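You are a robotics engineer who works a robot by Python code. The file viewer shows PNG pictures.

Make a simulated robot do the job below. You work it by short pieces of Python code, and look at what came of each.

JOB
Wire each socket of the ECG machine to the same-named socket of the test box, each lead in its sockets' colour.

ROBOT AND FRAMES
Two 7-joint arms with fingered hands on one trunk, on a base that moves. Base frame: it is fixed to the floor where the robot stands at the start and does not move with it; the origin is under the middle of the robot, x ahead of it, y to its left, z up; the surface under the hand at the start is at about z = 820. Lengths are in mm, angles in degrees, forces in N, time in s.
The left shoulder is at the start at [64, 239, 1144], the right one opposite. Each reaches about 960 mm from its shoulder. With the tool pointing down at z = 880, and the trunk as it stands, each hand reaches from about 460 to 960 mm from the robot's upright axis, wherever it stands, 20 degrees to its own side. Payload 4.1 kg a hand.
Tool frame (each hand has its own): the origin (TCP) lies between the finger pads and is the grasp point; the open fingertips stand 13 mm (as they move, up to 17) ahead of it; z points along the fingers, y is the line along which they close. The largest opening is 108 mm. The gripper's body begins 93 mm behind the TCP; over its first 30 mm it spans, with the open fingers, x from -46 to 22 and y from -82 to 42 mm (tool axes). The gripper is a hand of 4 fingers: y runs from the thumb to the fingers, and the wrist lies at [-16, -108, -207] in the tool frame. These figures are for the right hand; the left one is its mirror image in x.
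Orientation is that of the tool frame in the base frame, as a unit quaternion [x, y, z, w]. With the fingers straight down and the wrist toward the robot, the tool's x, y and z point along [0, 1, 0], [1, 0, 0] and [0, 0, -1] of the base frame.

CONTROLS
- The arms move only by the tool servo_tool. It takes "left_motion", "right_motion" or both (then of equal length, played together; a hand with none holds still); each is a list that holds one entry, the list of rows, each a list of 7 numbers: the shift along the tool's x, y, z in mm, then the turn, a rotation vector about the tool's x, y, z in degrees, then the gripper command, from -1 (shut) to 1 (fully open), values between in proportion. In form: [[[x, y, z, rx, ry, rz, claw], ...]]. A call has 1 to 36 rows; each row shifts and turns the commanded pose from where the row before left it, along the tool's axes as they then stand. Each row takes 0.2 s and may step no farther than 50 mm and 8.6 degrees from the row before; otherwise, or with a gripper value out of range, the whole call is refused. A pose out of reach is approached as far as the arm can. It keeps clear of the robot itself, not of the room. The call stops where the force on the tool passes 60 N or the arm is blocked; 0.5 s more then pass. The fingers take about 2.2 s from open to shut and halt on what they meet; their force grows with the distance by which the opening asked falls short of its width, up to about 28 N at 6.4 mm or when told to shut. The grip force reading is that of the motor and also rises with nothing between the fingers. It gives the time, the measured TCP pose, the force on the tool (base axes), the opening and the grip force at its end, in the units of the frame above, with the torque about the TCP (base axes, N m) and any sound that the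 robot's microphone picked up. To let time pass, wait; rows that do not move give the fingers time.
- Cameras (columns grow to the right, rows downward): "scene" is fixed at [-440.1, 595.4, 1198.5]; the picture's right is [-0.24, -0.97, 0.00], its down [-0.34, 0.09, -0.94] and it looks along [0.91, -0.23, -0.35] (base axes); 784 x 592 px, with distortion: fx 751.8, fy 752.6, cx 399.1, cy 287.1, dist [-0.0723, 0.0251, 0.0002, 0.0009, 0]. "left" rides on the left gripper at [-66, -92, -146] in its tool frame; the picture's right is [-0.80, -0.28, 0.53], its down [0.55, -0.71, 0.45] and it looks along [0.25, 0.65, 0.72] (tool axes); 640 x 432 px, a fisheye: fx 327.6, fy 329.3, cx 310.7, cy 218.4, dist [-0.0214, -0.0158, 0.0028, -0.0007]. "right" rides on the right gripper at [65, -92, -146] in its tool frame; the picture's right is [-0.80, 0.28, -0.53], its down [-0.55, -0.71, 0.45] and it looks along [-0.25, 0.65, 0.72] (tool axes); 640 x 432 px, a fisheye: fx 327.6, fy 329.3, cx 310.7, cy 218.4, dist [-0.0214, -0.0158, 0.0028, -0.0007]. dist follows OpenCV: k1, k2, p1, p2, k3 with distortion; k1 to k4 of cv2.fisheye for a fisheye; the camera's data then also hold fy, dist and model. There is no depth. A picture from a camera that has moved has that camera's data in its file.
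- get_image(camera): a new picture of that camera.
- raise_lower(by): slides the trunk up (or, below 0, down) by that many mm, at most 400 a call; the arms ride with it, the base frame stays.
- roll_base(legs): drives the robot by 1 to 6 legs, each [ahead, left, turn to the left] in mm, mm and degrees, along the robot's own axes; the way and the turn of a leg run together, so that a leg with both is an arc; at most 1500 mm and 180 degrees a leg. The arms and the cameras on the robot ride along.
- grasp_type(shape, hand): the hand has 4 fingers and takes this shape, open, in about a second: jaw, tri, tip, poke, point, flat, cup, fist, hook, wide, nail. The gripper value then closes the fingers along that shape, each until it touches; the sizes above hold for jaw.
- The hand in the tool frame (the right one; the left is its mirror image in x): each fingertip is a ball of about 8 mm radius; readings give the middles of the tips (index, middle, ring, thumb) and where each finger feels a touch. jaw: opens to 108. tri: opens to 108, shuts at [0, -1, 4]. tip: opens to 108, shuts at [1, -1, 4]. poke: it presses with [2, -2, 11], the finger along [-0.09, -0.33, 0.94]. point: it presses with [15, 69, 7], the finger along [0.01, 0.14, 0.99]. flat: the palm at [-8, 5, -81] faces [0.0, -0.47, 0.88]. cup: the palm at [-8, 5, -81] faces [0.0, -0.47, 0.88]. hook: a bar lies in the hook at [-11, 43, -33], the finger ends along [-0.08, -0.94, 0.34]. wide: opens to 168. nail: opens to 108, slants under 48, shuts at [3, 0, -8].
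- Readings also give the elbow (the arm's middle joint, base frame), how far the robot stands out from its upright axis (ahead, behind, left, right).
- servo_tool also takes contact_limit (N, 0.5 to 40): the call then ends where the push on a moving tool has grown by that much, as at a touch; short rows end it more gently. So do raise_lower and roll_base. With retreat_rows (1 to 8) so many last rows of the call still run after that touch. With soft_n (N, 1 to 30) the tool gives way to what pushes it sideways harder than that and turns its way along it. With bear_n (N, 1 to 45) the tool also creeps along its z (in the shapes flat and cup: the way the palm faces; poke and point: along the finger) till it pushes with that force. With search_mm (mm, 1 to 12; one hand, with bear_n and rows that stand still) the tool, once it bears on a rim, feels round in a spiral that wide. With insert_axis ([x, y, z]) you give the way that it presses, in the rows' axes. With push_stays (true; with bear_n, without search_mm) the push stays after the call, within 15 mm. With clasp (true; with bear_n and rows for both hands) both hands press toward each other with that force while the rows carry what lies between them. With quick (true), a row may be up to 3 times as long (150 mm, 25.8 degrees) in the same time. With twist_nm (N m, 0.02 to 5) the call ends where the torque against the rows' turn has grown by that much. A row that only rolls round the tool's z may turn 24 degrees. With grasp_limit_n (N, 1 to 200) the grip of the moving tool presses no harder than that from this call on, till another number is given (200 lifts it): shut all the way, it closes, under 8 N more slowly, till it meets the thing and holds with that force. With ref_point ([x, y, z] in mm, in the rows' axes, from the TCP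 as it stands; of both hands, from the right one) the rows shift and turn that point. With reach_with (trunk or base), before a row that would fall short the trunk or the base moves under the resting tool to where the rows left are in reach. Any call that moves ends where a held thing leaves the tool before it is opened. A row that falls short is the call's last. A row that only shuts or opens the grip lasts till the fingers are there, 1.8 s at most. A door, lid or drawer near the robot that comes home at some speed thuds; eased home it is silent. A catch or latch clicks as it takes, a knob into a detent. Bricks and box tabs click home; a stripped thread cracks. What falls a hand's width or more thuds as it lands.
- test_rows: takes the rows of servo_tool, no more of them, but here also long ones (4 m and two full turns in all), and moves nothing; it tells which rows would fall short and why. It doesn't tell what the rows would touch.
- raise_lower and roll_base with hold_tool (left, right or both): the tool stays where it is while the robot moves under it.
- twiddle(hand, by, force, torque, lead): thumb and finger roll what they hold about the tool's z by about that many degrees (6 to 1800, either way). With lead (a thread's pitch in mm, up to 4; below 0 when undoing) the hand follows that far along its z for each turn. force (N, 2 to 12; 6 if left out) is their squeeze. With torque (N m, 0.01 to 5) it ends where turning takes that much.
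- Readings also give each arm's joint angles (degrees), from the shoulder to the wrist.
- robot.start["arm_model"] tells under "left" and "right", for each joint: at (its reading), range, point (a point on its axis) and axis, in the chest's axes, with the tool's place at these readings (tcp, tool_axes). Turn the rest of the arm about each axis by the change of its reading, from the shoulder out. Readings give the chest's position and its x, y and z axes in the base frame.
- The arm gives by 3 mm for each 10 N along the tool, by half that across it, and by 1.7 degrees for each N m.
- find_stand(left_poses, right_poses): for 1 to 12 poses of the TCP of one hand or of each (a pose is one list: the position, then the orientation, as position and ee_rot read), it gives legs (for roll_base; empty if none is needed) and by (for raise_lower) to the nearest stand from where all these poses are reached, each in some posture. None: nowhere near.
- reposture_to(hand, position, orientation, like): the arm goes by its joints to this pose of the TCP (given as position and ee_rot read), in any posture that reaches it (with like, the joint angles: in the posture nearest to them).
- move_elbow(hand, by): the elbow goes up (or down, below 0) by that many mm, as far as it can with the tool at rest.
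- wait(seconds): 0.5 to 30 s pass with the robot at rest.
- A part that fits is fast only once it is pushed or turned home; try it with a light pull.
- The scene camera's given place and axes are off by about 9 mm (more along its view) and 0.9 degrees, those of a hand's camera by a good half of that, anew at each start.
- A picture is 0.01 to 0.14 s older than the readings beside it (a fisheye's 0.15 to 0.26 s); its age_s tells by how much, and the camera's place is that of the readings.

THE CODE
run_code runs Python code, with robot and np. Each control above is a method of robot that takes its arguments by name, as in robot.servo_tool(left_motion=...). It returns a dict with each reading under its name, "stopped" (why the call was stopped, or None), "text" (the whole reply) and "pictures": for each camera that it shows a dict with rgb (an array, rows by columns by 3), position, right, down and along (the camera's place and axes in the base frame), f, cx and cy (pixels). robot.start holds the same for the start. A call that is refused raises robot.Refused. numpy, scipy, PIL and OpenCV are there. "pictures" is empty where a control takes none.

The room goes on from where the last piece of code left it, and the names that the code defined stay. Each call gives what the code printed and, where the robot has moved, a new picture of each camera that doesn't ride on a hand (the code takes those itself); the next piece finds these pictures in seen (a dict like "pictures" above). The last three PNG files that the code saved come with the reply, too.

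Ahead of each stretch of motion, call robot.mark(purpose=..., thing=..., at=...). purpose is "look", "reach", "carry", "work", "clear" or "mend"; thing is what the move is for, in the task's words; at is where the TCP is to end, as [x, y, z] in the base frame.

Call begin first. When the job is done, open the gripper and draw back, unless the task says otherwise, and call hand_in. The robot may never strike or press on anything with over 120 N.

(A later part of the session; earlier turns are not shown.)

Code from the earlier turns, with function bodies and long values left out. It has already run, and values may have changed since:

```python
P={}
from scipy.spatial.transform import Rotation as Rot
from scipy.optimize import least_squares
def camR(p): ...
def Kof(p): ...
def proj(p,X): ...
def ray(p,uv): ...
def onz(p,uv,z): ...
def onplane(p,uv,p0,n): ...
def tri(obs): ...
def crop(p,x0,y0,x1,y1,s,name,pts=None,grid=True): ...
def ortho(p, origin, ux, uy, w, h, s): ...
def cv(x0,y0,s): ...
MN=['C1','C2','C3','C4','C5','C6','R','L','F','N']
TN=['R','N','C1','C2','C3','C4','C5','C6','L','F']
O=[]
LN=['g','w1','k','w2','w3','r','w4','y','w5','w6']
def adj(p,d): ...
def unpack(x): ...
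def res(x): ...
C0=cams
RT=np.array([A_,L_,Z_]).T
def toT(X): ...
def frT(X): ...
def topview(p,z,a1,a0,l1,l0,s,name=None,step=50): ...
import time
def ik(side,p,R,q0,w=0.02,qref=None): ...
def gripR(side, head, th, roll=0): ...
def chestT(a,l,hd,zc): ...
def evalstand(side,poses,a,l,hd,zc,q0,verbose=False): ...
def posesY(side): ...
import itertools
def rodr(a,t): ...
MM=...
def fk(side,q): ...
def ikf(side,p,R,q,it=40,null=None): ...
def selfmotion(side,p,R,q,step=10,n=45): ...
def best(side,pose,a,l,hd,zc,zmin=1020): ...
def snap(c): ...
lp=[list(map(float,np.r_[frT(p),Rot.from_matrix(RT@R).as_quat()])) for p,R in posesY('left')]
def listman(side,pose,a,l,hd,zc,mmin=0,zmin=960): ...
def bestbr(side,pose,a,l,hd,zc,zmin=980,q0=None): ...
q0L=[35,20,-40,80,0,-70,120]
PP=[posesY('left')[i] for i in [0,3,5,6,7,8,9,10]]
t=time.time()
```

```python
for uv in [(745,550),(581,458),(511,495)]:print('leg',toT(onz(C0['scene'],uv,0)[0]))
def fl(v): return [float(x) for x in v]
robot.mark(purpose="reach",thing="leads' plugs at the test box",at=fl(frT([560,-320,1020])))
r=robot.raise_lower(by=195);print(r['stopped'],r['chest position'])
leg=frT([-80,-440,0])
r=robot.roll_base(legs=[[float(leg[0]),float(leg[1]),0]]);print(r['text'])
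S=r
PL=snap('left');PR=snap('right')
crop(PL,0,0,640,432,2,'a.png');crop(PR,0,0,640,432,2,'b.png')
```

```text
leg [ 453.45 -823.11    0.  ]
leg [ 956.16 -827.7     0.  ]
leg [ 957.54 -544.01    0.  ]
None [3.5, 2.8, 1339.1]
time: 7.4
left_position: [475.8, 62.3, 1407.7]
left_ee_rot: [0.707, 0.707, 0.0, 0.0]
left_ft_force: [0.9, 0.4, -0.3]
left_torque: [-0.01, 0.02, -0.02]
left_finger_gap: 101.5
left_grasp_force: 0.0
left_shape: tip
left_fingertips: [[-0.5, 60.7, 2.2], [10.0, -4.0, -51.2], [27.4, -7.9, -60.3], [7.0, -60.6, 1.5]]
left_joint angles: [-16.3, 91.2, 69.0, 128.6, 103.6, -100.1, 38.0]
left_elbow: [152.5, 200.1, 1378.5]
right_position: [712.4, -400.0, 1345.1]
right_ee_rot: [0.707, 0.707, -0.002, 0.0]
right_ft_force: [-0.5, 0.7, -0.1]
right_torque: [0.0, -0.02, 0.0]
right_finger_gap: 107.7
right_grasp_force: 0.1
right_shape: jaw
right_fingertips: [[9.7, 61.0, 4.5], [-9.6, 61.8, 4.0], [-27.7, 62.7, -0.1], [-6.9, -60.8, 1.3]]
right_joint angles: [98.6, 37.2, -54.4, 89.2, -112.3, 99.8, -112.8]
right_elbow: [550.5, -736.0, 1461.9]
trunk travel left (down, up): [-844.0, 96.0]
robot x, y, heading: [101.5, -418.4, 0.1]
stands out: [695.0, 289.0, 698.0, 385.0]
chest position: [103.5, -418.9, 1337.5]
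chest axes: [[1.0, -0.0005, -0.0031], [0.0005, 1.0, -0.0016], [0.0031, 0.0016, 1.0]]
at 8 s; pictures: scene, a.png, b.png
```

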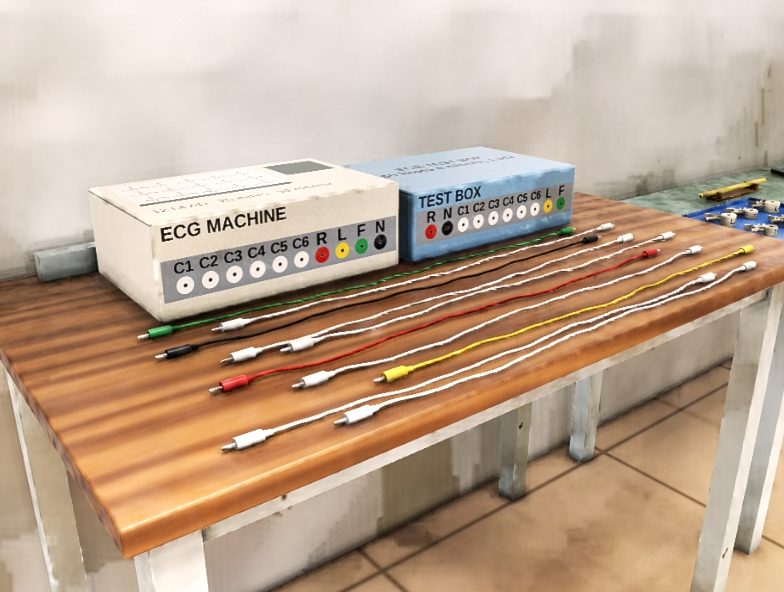

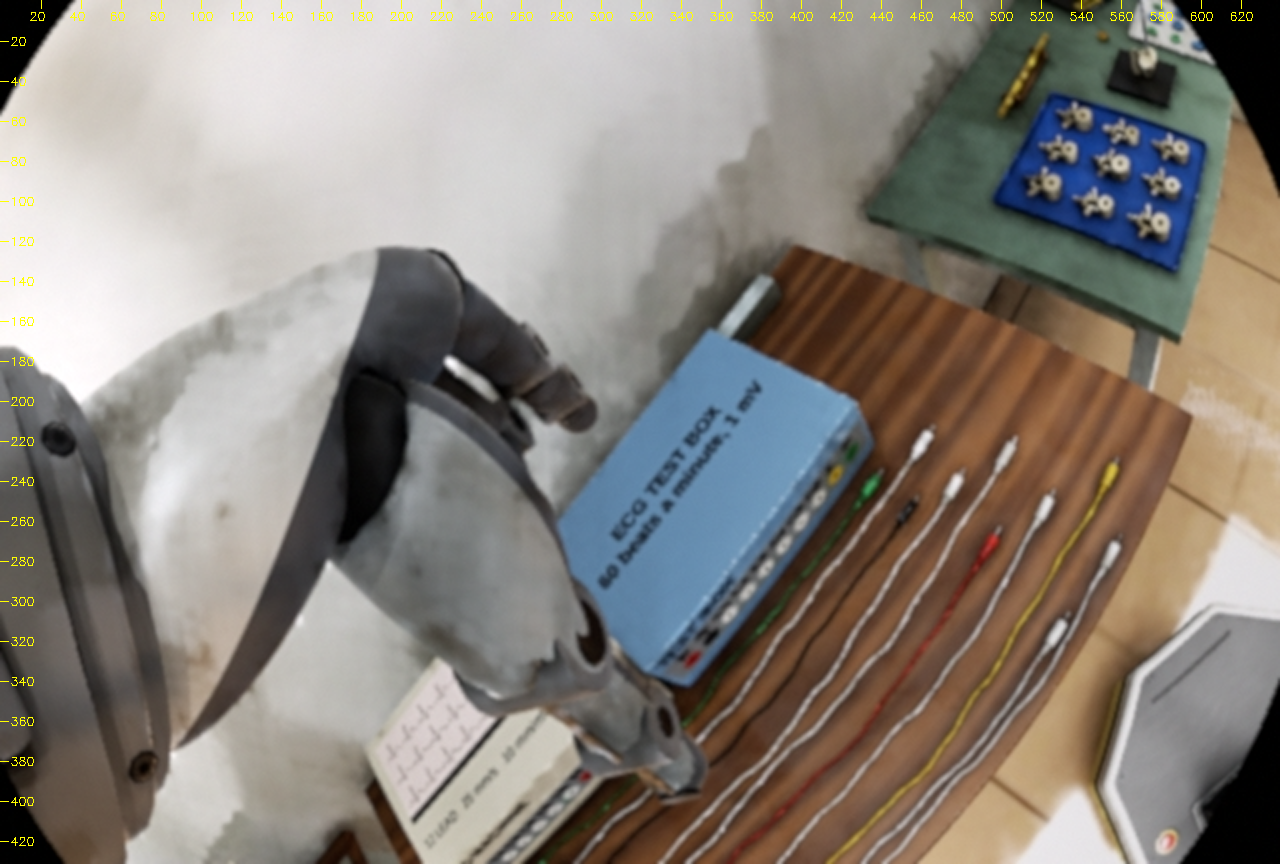

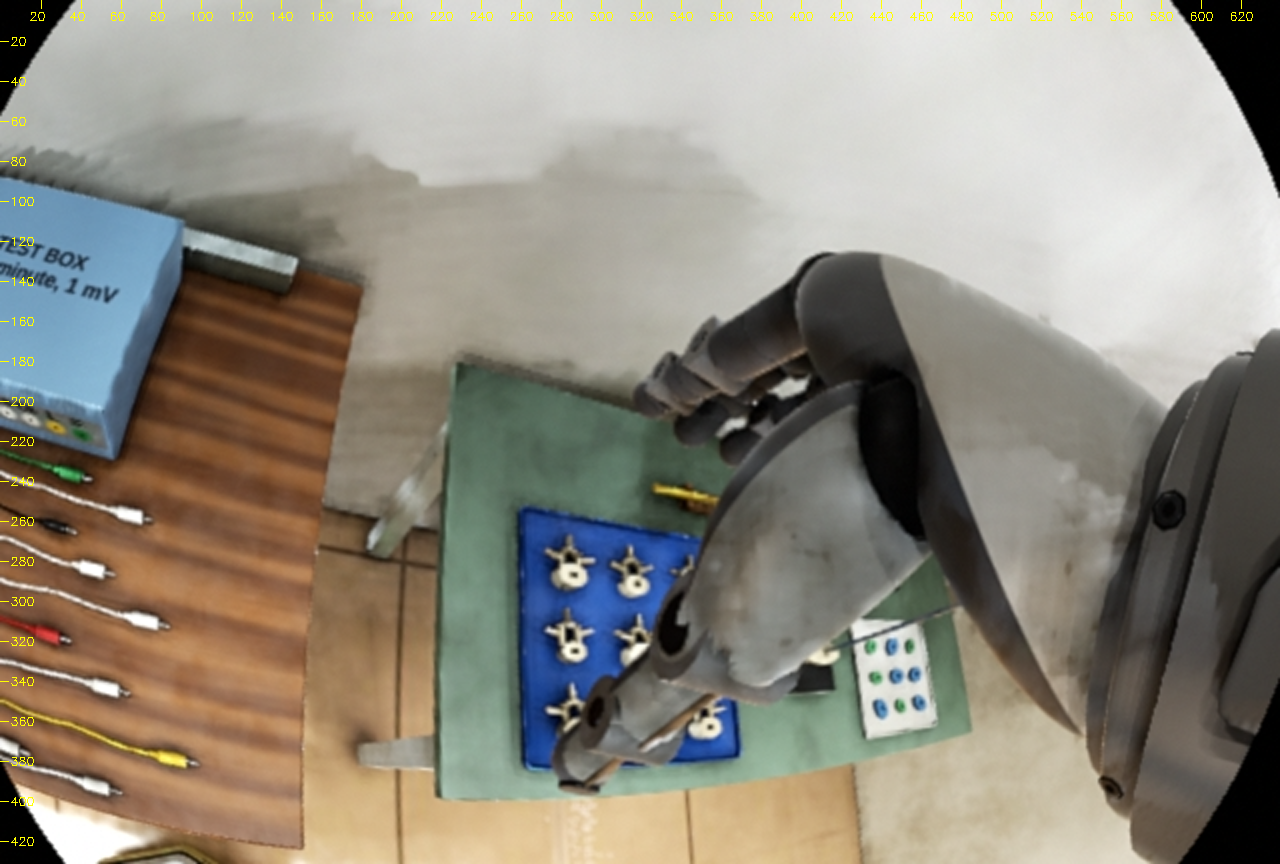

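```python
def avgsnap(c,n=4):
    ps=[snap(c) for _ in range(n)];p=dict(ps[-1]);p['rgb']=np.round(np.mean([q['rgb'].astype(float) for q in ps],0)).astype(np.uint8);return p
SC0=avgsnap('scene',6)
def pose(side,r=None):
    r=r or S
    return toT(r[side+'_position']),RT.T@Rot.from_quat(r[side+'_ee_rot']).as_matrix()
def claw(mm): return float(np.clip(mm/54-1,-1,1))
def rows_from(p0,R0,seq):
    rows=[];p=np.array(p0,float);R=R0
    for q,Q,g in seq:
        rows.append(fl(np.r_[R.T@(q-p),np.degrees(Rot.from_matrix(R.T@Q).as_rotvec()),g]));p=np.array(q,float);R=Q
    return rows
def bez(C,t):
    C=[np.array(c,float) for c in C]
    while len(C)>1:C=[(1-t)*a+t*b for a,b in zip(C[:-1],C[1:])]
    return C[0]
def smooth(u,a=0.,b=1.):
    u=np.clip((u-a)/(b-a),0,1);return u*u*(3-2*u)
def curve(C,R0,R1,g,vmax=32,wmax=7,rot=(0,1),nmin=2,acc=10):
    # Bezier with control points C; returns list of (p,R,g) with eased speed
    rv=Rot.from_matrix(R1@R0.T).as_rotvec()
    ts=np.linspace(0,1,201);Pp=np.array([bez(C,t) for t in ts]);sl=np.r_[0,np.cumsum(np.linalg.norm(np.diff(Pp,axis=0),axis=1))]
    u=sl/sl[-1] if sl[-1]>1e-6 else ts
    f=smooth(u,*rot) if rot!=(0,1) else u
    cost=np.r_[0,np.cumsum(np.maximum(np.diff(sl)/vmax,np.abs(np.diff(f))*np.degrees(np.linalg.norm(rv))/wmax))]+ts*1e-6
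    ramp=max(1,int(round(vmax/acc)))
    n=nmin
    while True:
        w=np.minimum(1,np.minimum(np.arange(1,n+1),np.arange(n,0,-1))/ramp)
        if w.sum()>=cost[-1]:break
        n+=1
    cs=np.cumsum(w)/w.sum()*cost[-1];out=[]
    for c in cs:
        t=np.interp(c,cost,ts);out.append((bez(C,t),Rot.from_rotvec(rv*np.interp(t,ts,f)).as_matrix()@R0,g))
    return out
def brief(side,r):
    p,R=pose(side,r)
    print('t',r['time'],'stop',r['stopped'],'T',p,'F',toT(r[side+'_ft_force']),'gap',r[side+'_finger_gap'],'gf',r[side+'_grasp_force'],'q',np.round(r[side+'_joint angles']),'elb',np.round(toT(r[side+'_elbow'])),'chest z',r['chest position'][2])
def servo(side,seq,start=None,**kw):
    global S
    p0,R0=start if start is not None else pose(side)
    rows=rows_from(p0,R0,seq)
    S=robot.servo_tool(**{side+'_motion':[rows]},**kw)
    brief(side,S)
    p,R=pose(side)
    print('   err',p-seq[-1][0],np.degrees(Rot.from_matrix(R@seq[-1][1].T).as_rotvec()))
    return S
def test(side,seq,start=None):
    p0,R0=start if start is not None else pose(side)
    return robot.test_rows(**{side+'_motion':[rows_from(p0,R0,seq)]})['text']
def chest():
    return toT(S['chest position']),RT.T@np.array(S['chest axes']).T
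c,Rc=chest();print(c)
tp=np.array([500,-335,960.]);tR=gripR('left',-90,30)
o=[x for x in selfmotion('left',Rc.T@(tp-c),Rc.T@tR,q0L,step=8,n=50) if x[0]>5 and x[1][5]<0]
for m,q,e in o:print(round(m),np.round(q),np.round(Rc@e+c))
```

```text
[ -72.49 -425.36 1337.5 ]
13 [ -6.  62. -30. 131.  12. -51.  95.] [ 213.   71. 1145.]
13 [ -3.  68. -36. 131.   8. -48. 104.] [ 233.   79. 1175.]
14 [  1.  72. -42. 130.   4. -46. 112.] [ 252.   83. 1202.]
14 [  6.  76. -49. 130.   0. -44. 119.] [ 270.   83. 1227.]
15 [ 11.  80. -57. 129.  -4. -43. 126.] [ 286.   80. 1250.]
16 [ 17.  82. -65. 128.  -7. -41. 133.] [ 300.   76. 1269.]
16 [ 24.  84. -73. 128. -11. -41. 139.] [ 313.   71. 1287.]
17 [ 30.  85. -82. 127. -14. -40. 144.] [ 325.   64. 1303.]
17 [ 37.  86. -90. 127. -17. -40. 149.] [ 336.   57. 1317.]
17 [ 45.  86. -99. 126. -20. -40. 155.] [ 347.   49. 1331.]
12 [  52.   86. -108.  126.  -23.  -40.  160.] [ 357.   40. 1344.]
7 [  59.   86. -117.  125.  -26.  -41.  165.] [ 368.   29. 1357.]
7 [ 92.  -4. 140. 124. -28. -92. -83.] [ 391. -497. 1316.]
13 [ 89. -10. 133. 124. -24. -95. -76.] [ 367. -515. 1283.]
8 [ 84. -15. 126. 125. -21. -97. -69.] [ 343. -527. 1251.]
8 [  8. -15.  30. 132.  12. -95.   7.] [ 121. -344.  971.]
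12 [  4.  -9.  23. 132.  15. -92.  14.] [ 111. -303.  961.]
11 [ -0.  -3.  17. 133.  17. -89.  22.] [ 104. -257.  955.]
11 [ -4.   4.  11. 133.  19. -85.  30.] [ 101. -209.  955.]
11 [ -6.  11.   6. 133.  20. -81.  37.] [ 103. -161.  961.]
11 [ -8.  18.   1. 133.  21. -77.  45.] [ 108. -114.  974.]
11 [ -9.  26.  -3. 133.  21. -72.  53.] [118. -70. 993.]
11 [-10.  33.  -8. 133.  21. -68.  61.] [ 132.  -30. 1016.]
12 [-10.  41. -13. 132.  20. -63.  69.] [ 149.    4. 1044.]
at 12 s; pictures: none, as the robot has not moved
```

```python
tp=np.array([510,-330,935.])
qq,e,_,_=ikf('left',Rc.T@(tp-c),Rc.T@tR,[0,45,-25,125,12,-60,85]);print(qq,e)
qs=np.array(S['left_joint angles'])
for u in np.linspace(0,1,6):
    a,b,ps,_=fk('left',qs+(qq-qs)*u);print(np.round(Rc@a+c),np.round(Rc@ps[3]+c),np.round(Rc@ps[5]+c))
robot.mark(purpose="reach",thing="red lead's plug",at=fl(frT(tp)))
S=robot.reposture_to(hand='left',position=fl(frT(tp)),orientation=fl(Rot.from_matrix(RT@tR).as_quat()),like=fl(qq))
brief('left',S)
PL1=avgsnap('left',3);crop(PL1,0,0,640,432,2,'a.png')
ps_=snap('scene');crop(ps_,400,20,784,320,3,'b.png')
```

```text
[ -8.75  51.58 -22.12 127.4   15.63 -52.45  81.36] 0.00010288764678308772
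[ 458. -134. 1411.] [ 220.  122. 1376.] [ 365.  -76. 1618.]
[ 529. -118. 1323.] [ 218.  125. 1317.] [ 427.  -55. 1524.]
[ 575. -119. 1216.] [ 213.  118. 1257.] [ 464.  -57. 1413.]
[ 589. -152. 1106.] [ 205.  102. 1198.] [ 474.  -85. 1298.]
[ 569. -223. 1006.] [ 193.   76. 1141.] [ 453. -139. 1192.]
[ 510. -330.  935.] [ 179.   43. 1090.] [ 402. -213. 1106.]
t 15.2 stop None T [ 510.11 -329.56  935.4 ] F [ 0.24  0.55 -0.2 ] gap 101.5 gf 0.0 q [ -9.  50. -21. 128.  16. -54.  80.] elb [ 174.   40. 1085.] chest z 1337.8
at 17 s; pictures: scene, a.png, b.png
```

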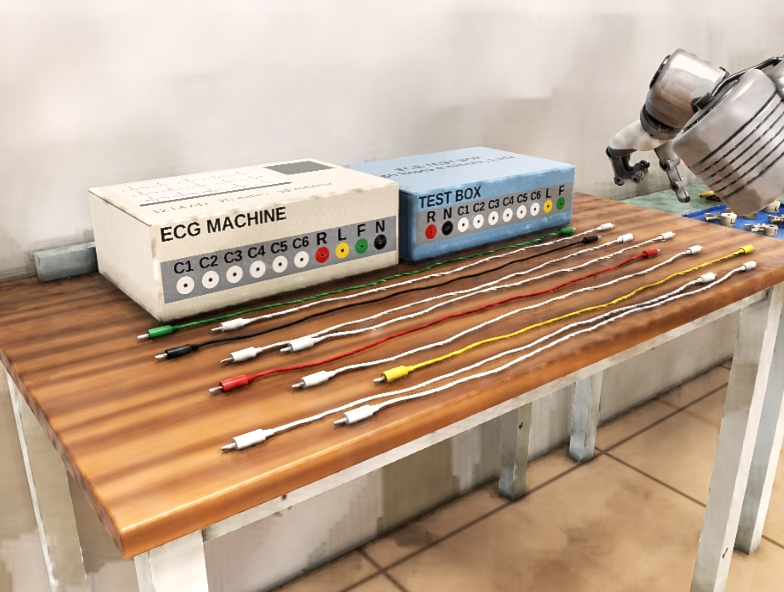

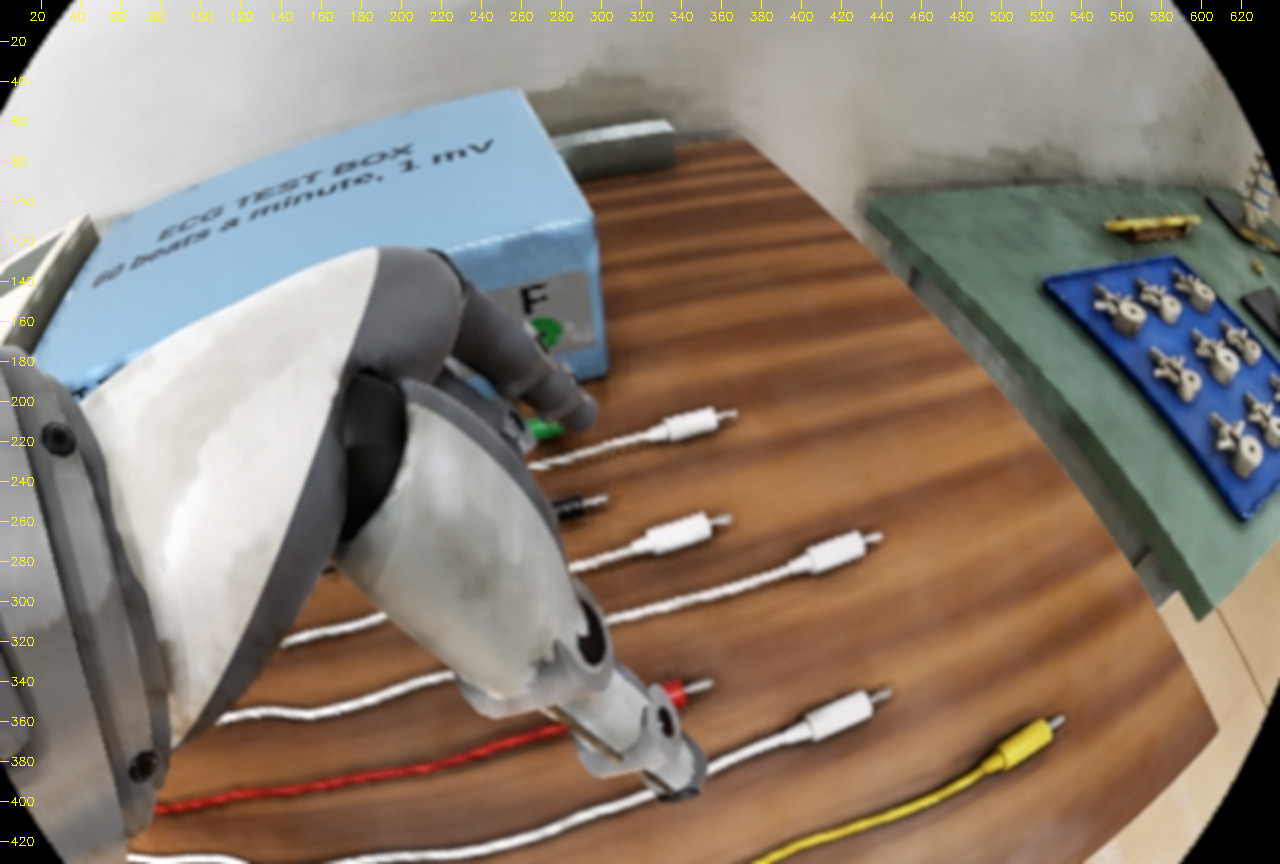

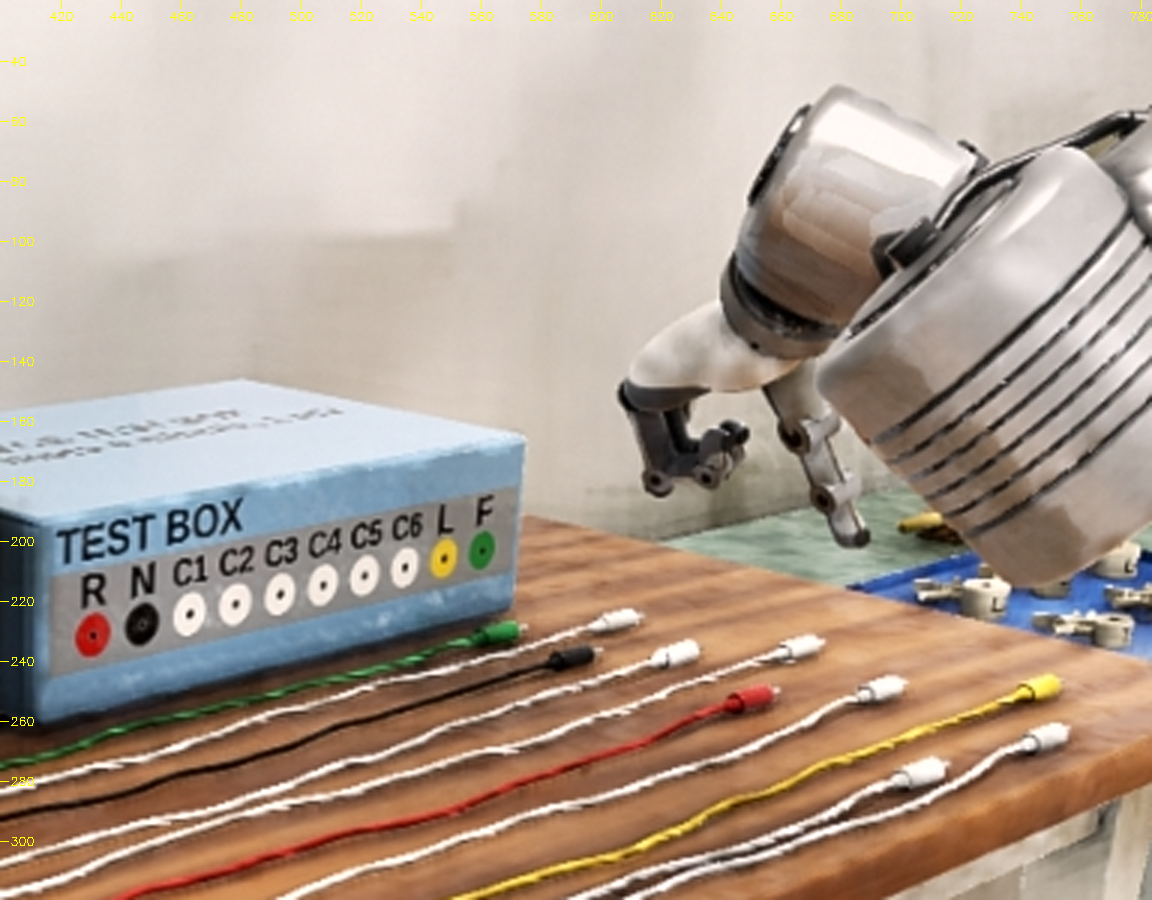

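```python
crop(PL1,240,140,550,400,5,'a.png')
crop(PL,330,195,580,345,6,'b.png')
crop(PR,0,190,120,410,6,'c.png')
```

```text
at 17 s; pictures: a.png, b.png, c.png
```

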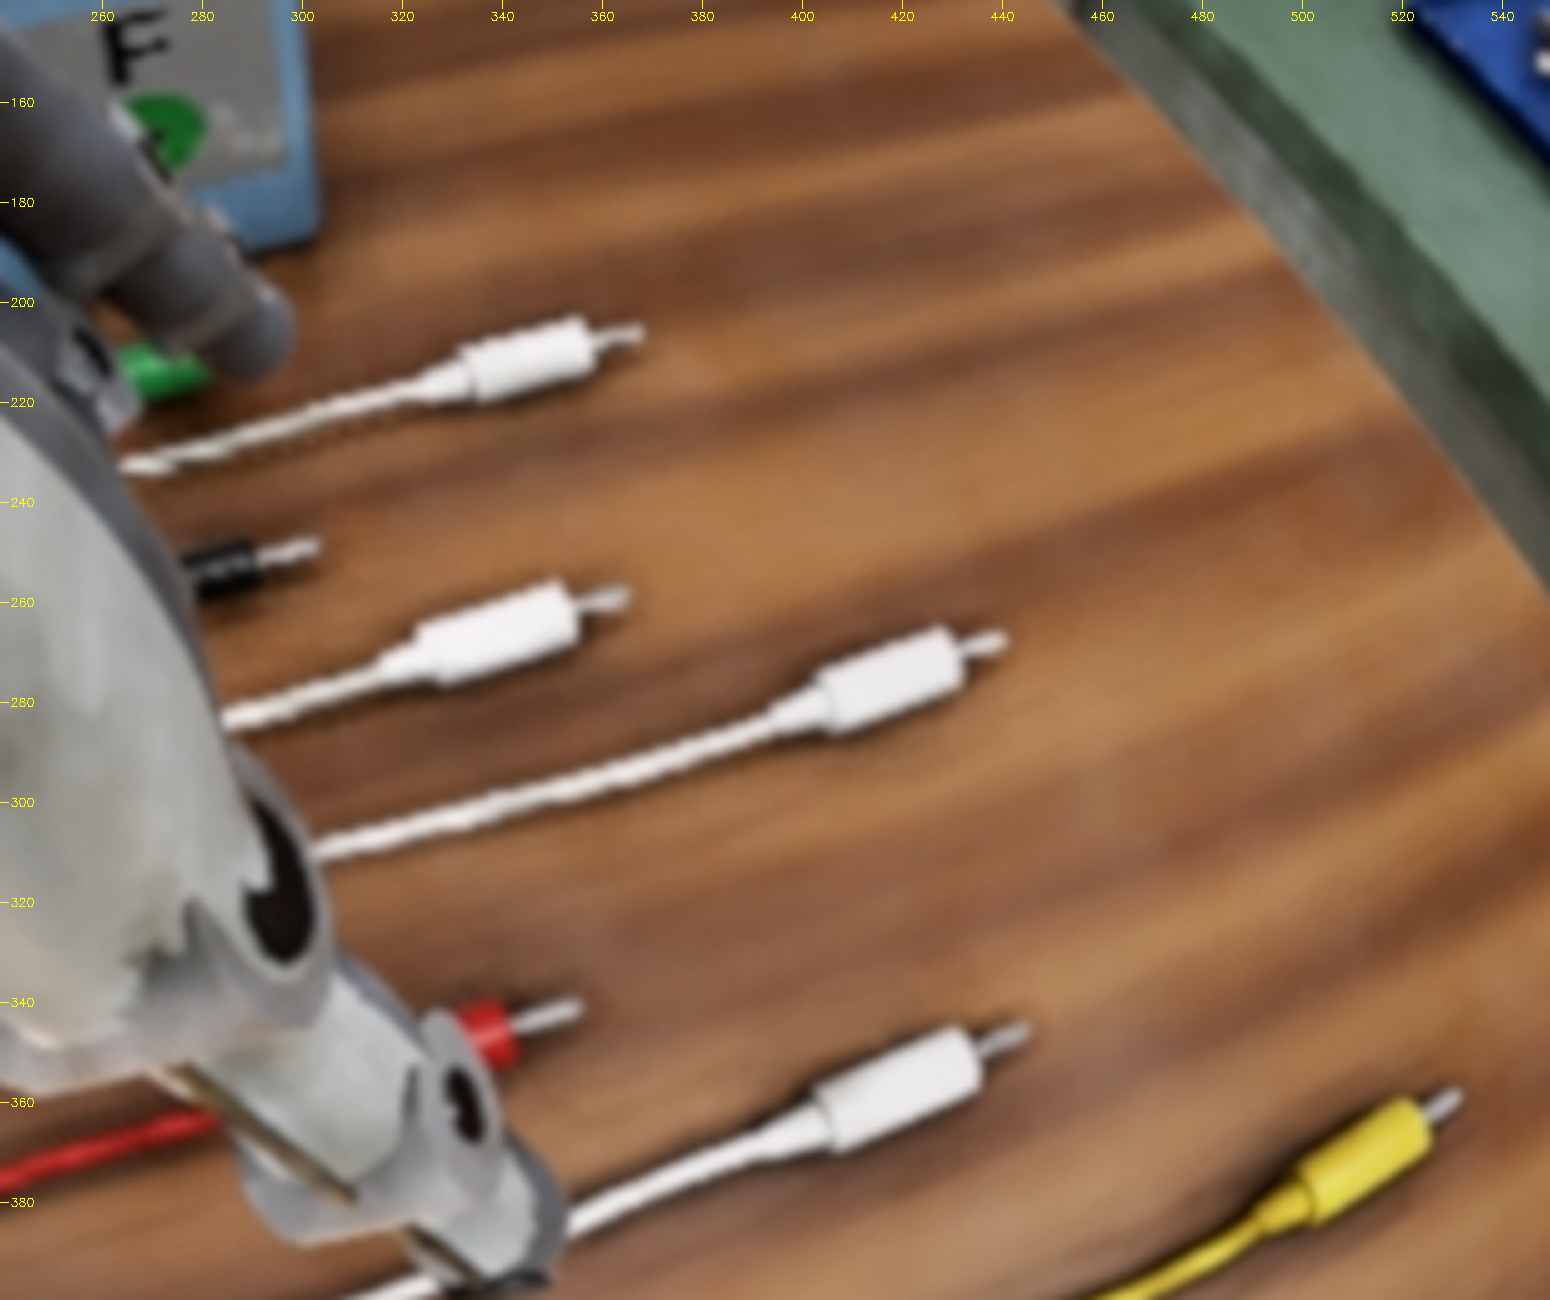

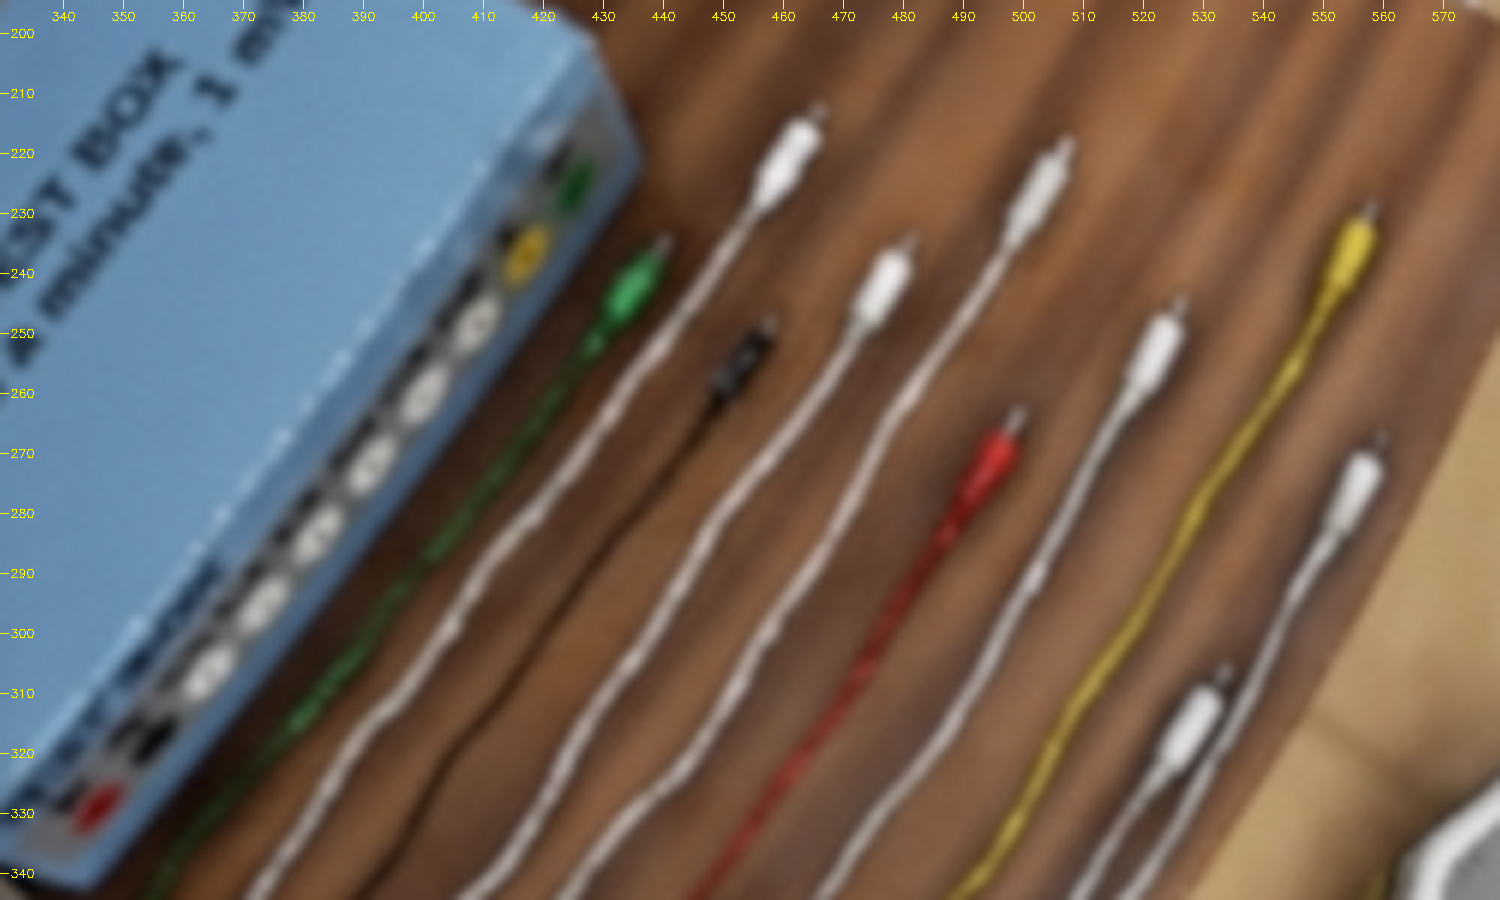

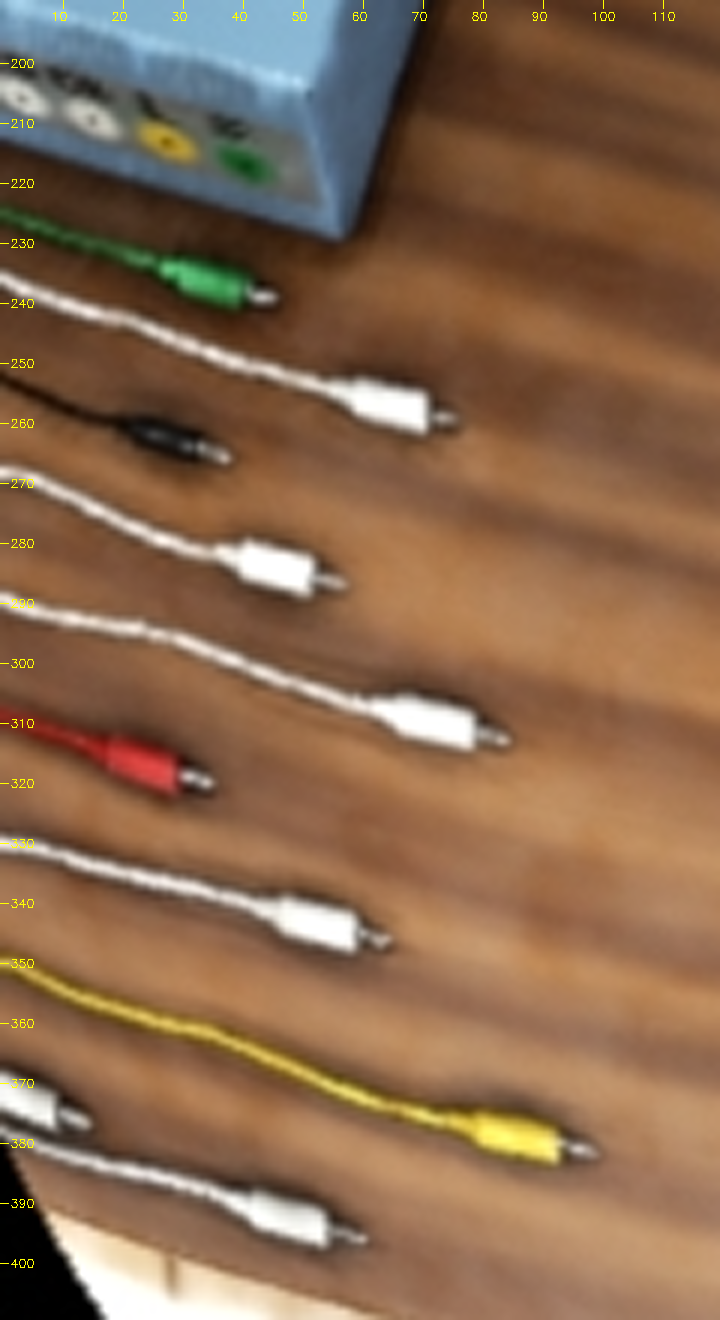

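```python
OBS=[]  # (picture, camera, point name, uv, sigma)
for c,n,uv in O: OBS.append((P[c],c,n,uv,0.3 if n[0] in 'MT' else 0.7))
def add(p,c,f,pre,d,sg):
    for n,q in d.items():OBS.append((p,c,pre+n,f(*q),sg))
f=cv(240,140,5)
add(PL1,'left',f,'b',dict(w1=(528,361),w2=(498,634),w3=(889,681),w4=(897,1090),y=(1364,1161)),.5)
add(PL1,'left',f,'t',dict(w1=(642,331),k=(320,544),w2=(630,594),w3=(1006,638),r=(582,1007),w4=(1030,1028),y=(1461,1094)),.7)
add(PL1,'left',f,'T',dict(F=(163,134)),.7)
f=cv(330,195,6)
add(PL,'left',f,'T',dict(R=(98,808),N=(153,740),C1=(209,673),C2=(264,605),C3=(318,535),C4=(371,464),C5=(424,394),C6=(475,324),L=(526,255),F=(575,187)),.4)
add(PL,'left',f,'b',dict(g=(634,286),w1=(792,159),k=(746,360),w2=(885,281),w3=(1041,188),r=(993,463),w4=(1158,347),y=(1354,250),w5=(1194,722),w6=(1358,487)),.7)
add(PL,'left',f,'t',dict(g=(670,235),w1=(825,103),k=(775,315),w2=(915,235),w3=(1071,138),r=(1022,408),w4=(1184,296),y=(1374,203),w5=(1228,665),w6=(1384,432)),.8)
f=cv(0,190,6)
add(PR,'right',f,'T',dict(C5=(22,97),C6=(93,120),L=(167,142),F=(245,165)),.3)
add(PR,'right',f,'b',dict(g=(211,283),w1=(391,406),k=(163,440),w2=(276,568),w3=(436,722),r=(143,765),w4=(319,925),y=(517,1139),w6=(288,1219)),.5)
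add(PR,'right',f,'t',dict(g=(279,298),w1=(457,420),k=(231,459),w2=(346,584),w3=(510,740),r=(214,783),w4=(390,941),y=(598,1151),w5=(91,1125),w6=(366,1240)),.7)
add(P['scene'],'scene',cv(400,20,3),'b',dict(y=(1041,688),w6=(1049,737)),.7)
CI={'scene':0,'left':1,'right':2}
def bundle(OBS,verbose=True):
    global MOUNT,SOCK,PT,ZP,FACE
    pn=sorted(set(o[2] for o in OBS if o[2][0] not in 'MT'))
    pics=[];
    for o in OBS:
        if not any(o[0] is q for q,_ in pics):pics.append((o[0],o[1]))
    grp=[[o for o in OBS if o[0] is q] for q,_ in pics]
    n0=29+2*len(pn)
    def up(x):
        pt={}
        for k,(pre,NN) in enumerate([('M',MN),('T',TN)]):
            a,l,z,yaw,pit=x[18+5*k:23+5*k];u=np.array([np.sin(np.radians(yaw)),-np.cos(np.radians(yaw)),0])
            for i,n in enumerate(NN):pt[pre+n]=np.array([a,l,z])+u*pit*(i-4.5)
        for i,n in enumerate(pn):pt[n]=np.array([x[29+2*i],x[30+2*i],x[28]])
        return pt
    def rs(x,raw=False):
        pt=up(x);r=[]
        for j,((q,c),g) in enumerate(zip(pics,grp)):
            cam=adj(q,x[6*CI[c]:6*CI[c]+6]+(x[n0+6*j:n0+6*j+6] if c!='scene' else 0))
            e=proj(cam,frT([pt[o[2]] for o in g]))-np.array([o[3] for o in g])
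            if raw:print(j,c,len(g),'rms',np.sqrt((e**2).mean()).round(2),'own',x[n0+6*j:n0+6*j+6])
            r.append((e/np.array([o[4] for o in g])[:,None]).ravel())
        r+=[x[0:6]/np.array([5,5,9,.5,.5,.5]),x[6:12]/np.array([3,3,4,.3,.3,.3]),x[12:18]/np.array([3,3,4,.3,.3,.3]),[(x[28]-826)/5,(x[22]-x[27])/.03,(x[20]-x[25])/.5]]
        r.append(x[n0:]/np.tile([.3,.3,.3,.06,.06,.06],len(pics)))
        return np.concatenate(r)
    ini=[toT(onz(o[0],o[3],824)[0])[:2] for o in [next(o for o in OBS[::-1] if o[2]==n) for n in pn]]
    x0=np.r_[np.zeros(18),707,220,867,0,34.3,703,-185,867,0,34.3,824,np.concatenate(ini),np.zeros(6*len(pics))]
    s=least_squares(rs,x0,loss='soft_l1',f_scale=2.)
    x=s.x;MOUNT={c:x[6*i:6*i+6] for c,i in CI.items()};PT=up(x);ZP=x[28];FACE={'M':x[18:23],'T':x[23:28]}
    sd=np.sqrt(np.diag(np.linalg.inv(s.jac.T@s.jac)))
    if verbose:
        rs(x,True);print('cost',s.cost,MOUNT,FACE,ZP);print('sd',sd[:29])
bundle(OBS)
for n in LN:print(n,PT['b'+n],PT['t'+n],np.linalg.norm(PT['b'+n]-PT['t'+n]))
def cal(p,c): return adj(p,MOUNT[c])
```

```text
0 scene 40 rms 0.21 own [-0. -0.  0.  0.  0. -0.]
1 right 17 rms 0.22 own [ 0.03 -0.01  0.1   0.    0.05 -0.01]
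2 left 34 rms 0.27 own [-0.05  0.09 -0.05 -0.02 -0.01  0.04]
3 left 13 rms 0.57 own [ 0.01 -0.03  0.04 -0.   -0.01 -0.04]
4 left 30 rms 0.45 own [ 0.05 -0.04  0.02  0.03  0.02 -0.  ]
5 right 23 rms 0.28 own [-0.03  0.01 -0.1  -0.01 -0.05  0.01]
cost 49.10290960166118 {'scene': array([ 6.61, -3.86, 20.  ,  0.33,  0.53, -0.1 ]), 'left': array([0.63, 2.49, 1.71, 0.22, 0.06, 0.01]), 'right': array([-0.26, -0.03, -1.33, -0.15,  0.04, -0.09])} {'M': array([704.16, 218.5 , 869.02,   0.13,  33.97]), 'T': array([ 700.61, -182.71,  868.64,   -0.05,   33.98])} 826.4895261427341
sd [2.99 2.51 3.5  0.11 0.13 0.09 1.66 1.84 2.62 0.12 0.12 0.09 1.74 1.92 2.55 0.17 0.13 0.1  2.32 1.78 2.12 0.13 0.06 2.29 1.63 2.12 0.1  0.06 2.08]
g [ 672.51 -322.91  826.49] [ 673.69 -350.16  826.49] 27.273274621668197
w1 [ 647.27 -404.31  826.49] [ 647.68 -431.62  826.49] 27.31385534735143
k [ 613.82 -319.7   826.49] [ 614.4  -346.63  826.49] 26.935844781137956
w2 [ 582.15 -374.19  826.49] [ 582.51 -401.45  826.49] 27.258301599884213
w3 [ 545.69 -442.02  826.49] [ 545.59 -469.32  826.49] 27.309765947056686
r [ 505.05 -336.08  826.49] [ 505.1  -362.2   826.49] 26.118776581341663
w4 [ 470.35 -407.56  826.49] [ 470.88 -434.27  826.49] 26.718687065244605
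y [ 417.09 -482.92  826.49] [ 417.5  -509.3   826.49] 26.379452224892088
w5 [ 380.89 -298.45  826.49] [ 380.54 -323.27  826.49] 24.824057360708
w6 [ 370.57 -402.02  826.49] [ 370.95 -428.75  826.49] 26.73183847969917
at 17 s; pictures: none, as the robot has not moved
```

```python
Rp=gripR('left',-90,30)
def tcp_for(pt,R,off): return np.array(pt,float)-R@np.array(off,float)
g=PT['br']+np.array([0,1,0])
tgt=tcp_for([g[0],g[1],852],Rp,[-1,0,4])
p0,R0=pose('left')
robot.mark(purpose="reach",thing="red lead's plug",at=fl(frT(tgt-[0,0,23])))
seq=curve([p0,tgt+[0,0,40],tgt],R0,Rp,claw(30),vmax=13,acc=6)
print(len(seq))
servo('left',seq)
print(S['left_fingertips'])
PL2=avgsnap('left',2);crop(PL2,160,160,480,432,4,'a.png',pts=proj(cal(PL2,'left'),frT([PT['tr'],PT['br'],PT['tw4'],PT['bw4'],PT['bw2'],PT['tw2']]+[pose('left')[0]+pose('left')[1]@np.array(t) for t in np.array(S['left_fingertips'])[[0,3]]])))
ps_=snap('scene');crop(ps_,560,130,760,300,6,'b.png')
```

```text
8
t 19.5 stop None T [ 505.67 -331.99  855.  ] F [-0.39  0.61  0.4 ] gap 29.9 gf 0.0 q [-11.  43. -24. 117.  10. -44.  76.] elb [ 142.   12. 1050.] chest z 1337.8
   err [0.62 0.22 0.04] [-0.1  -0.2  -0.09]
[[0.0, 22.0, 5.0], [10.0, -4.7, -50.2], [26.1, -7.8, -59.0], [2.3, -23.9, 2.9]]
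at 19 s; pictures: scene, a.png, b.png
```

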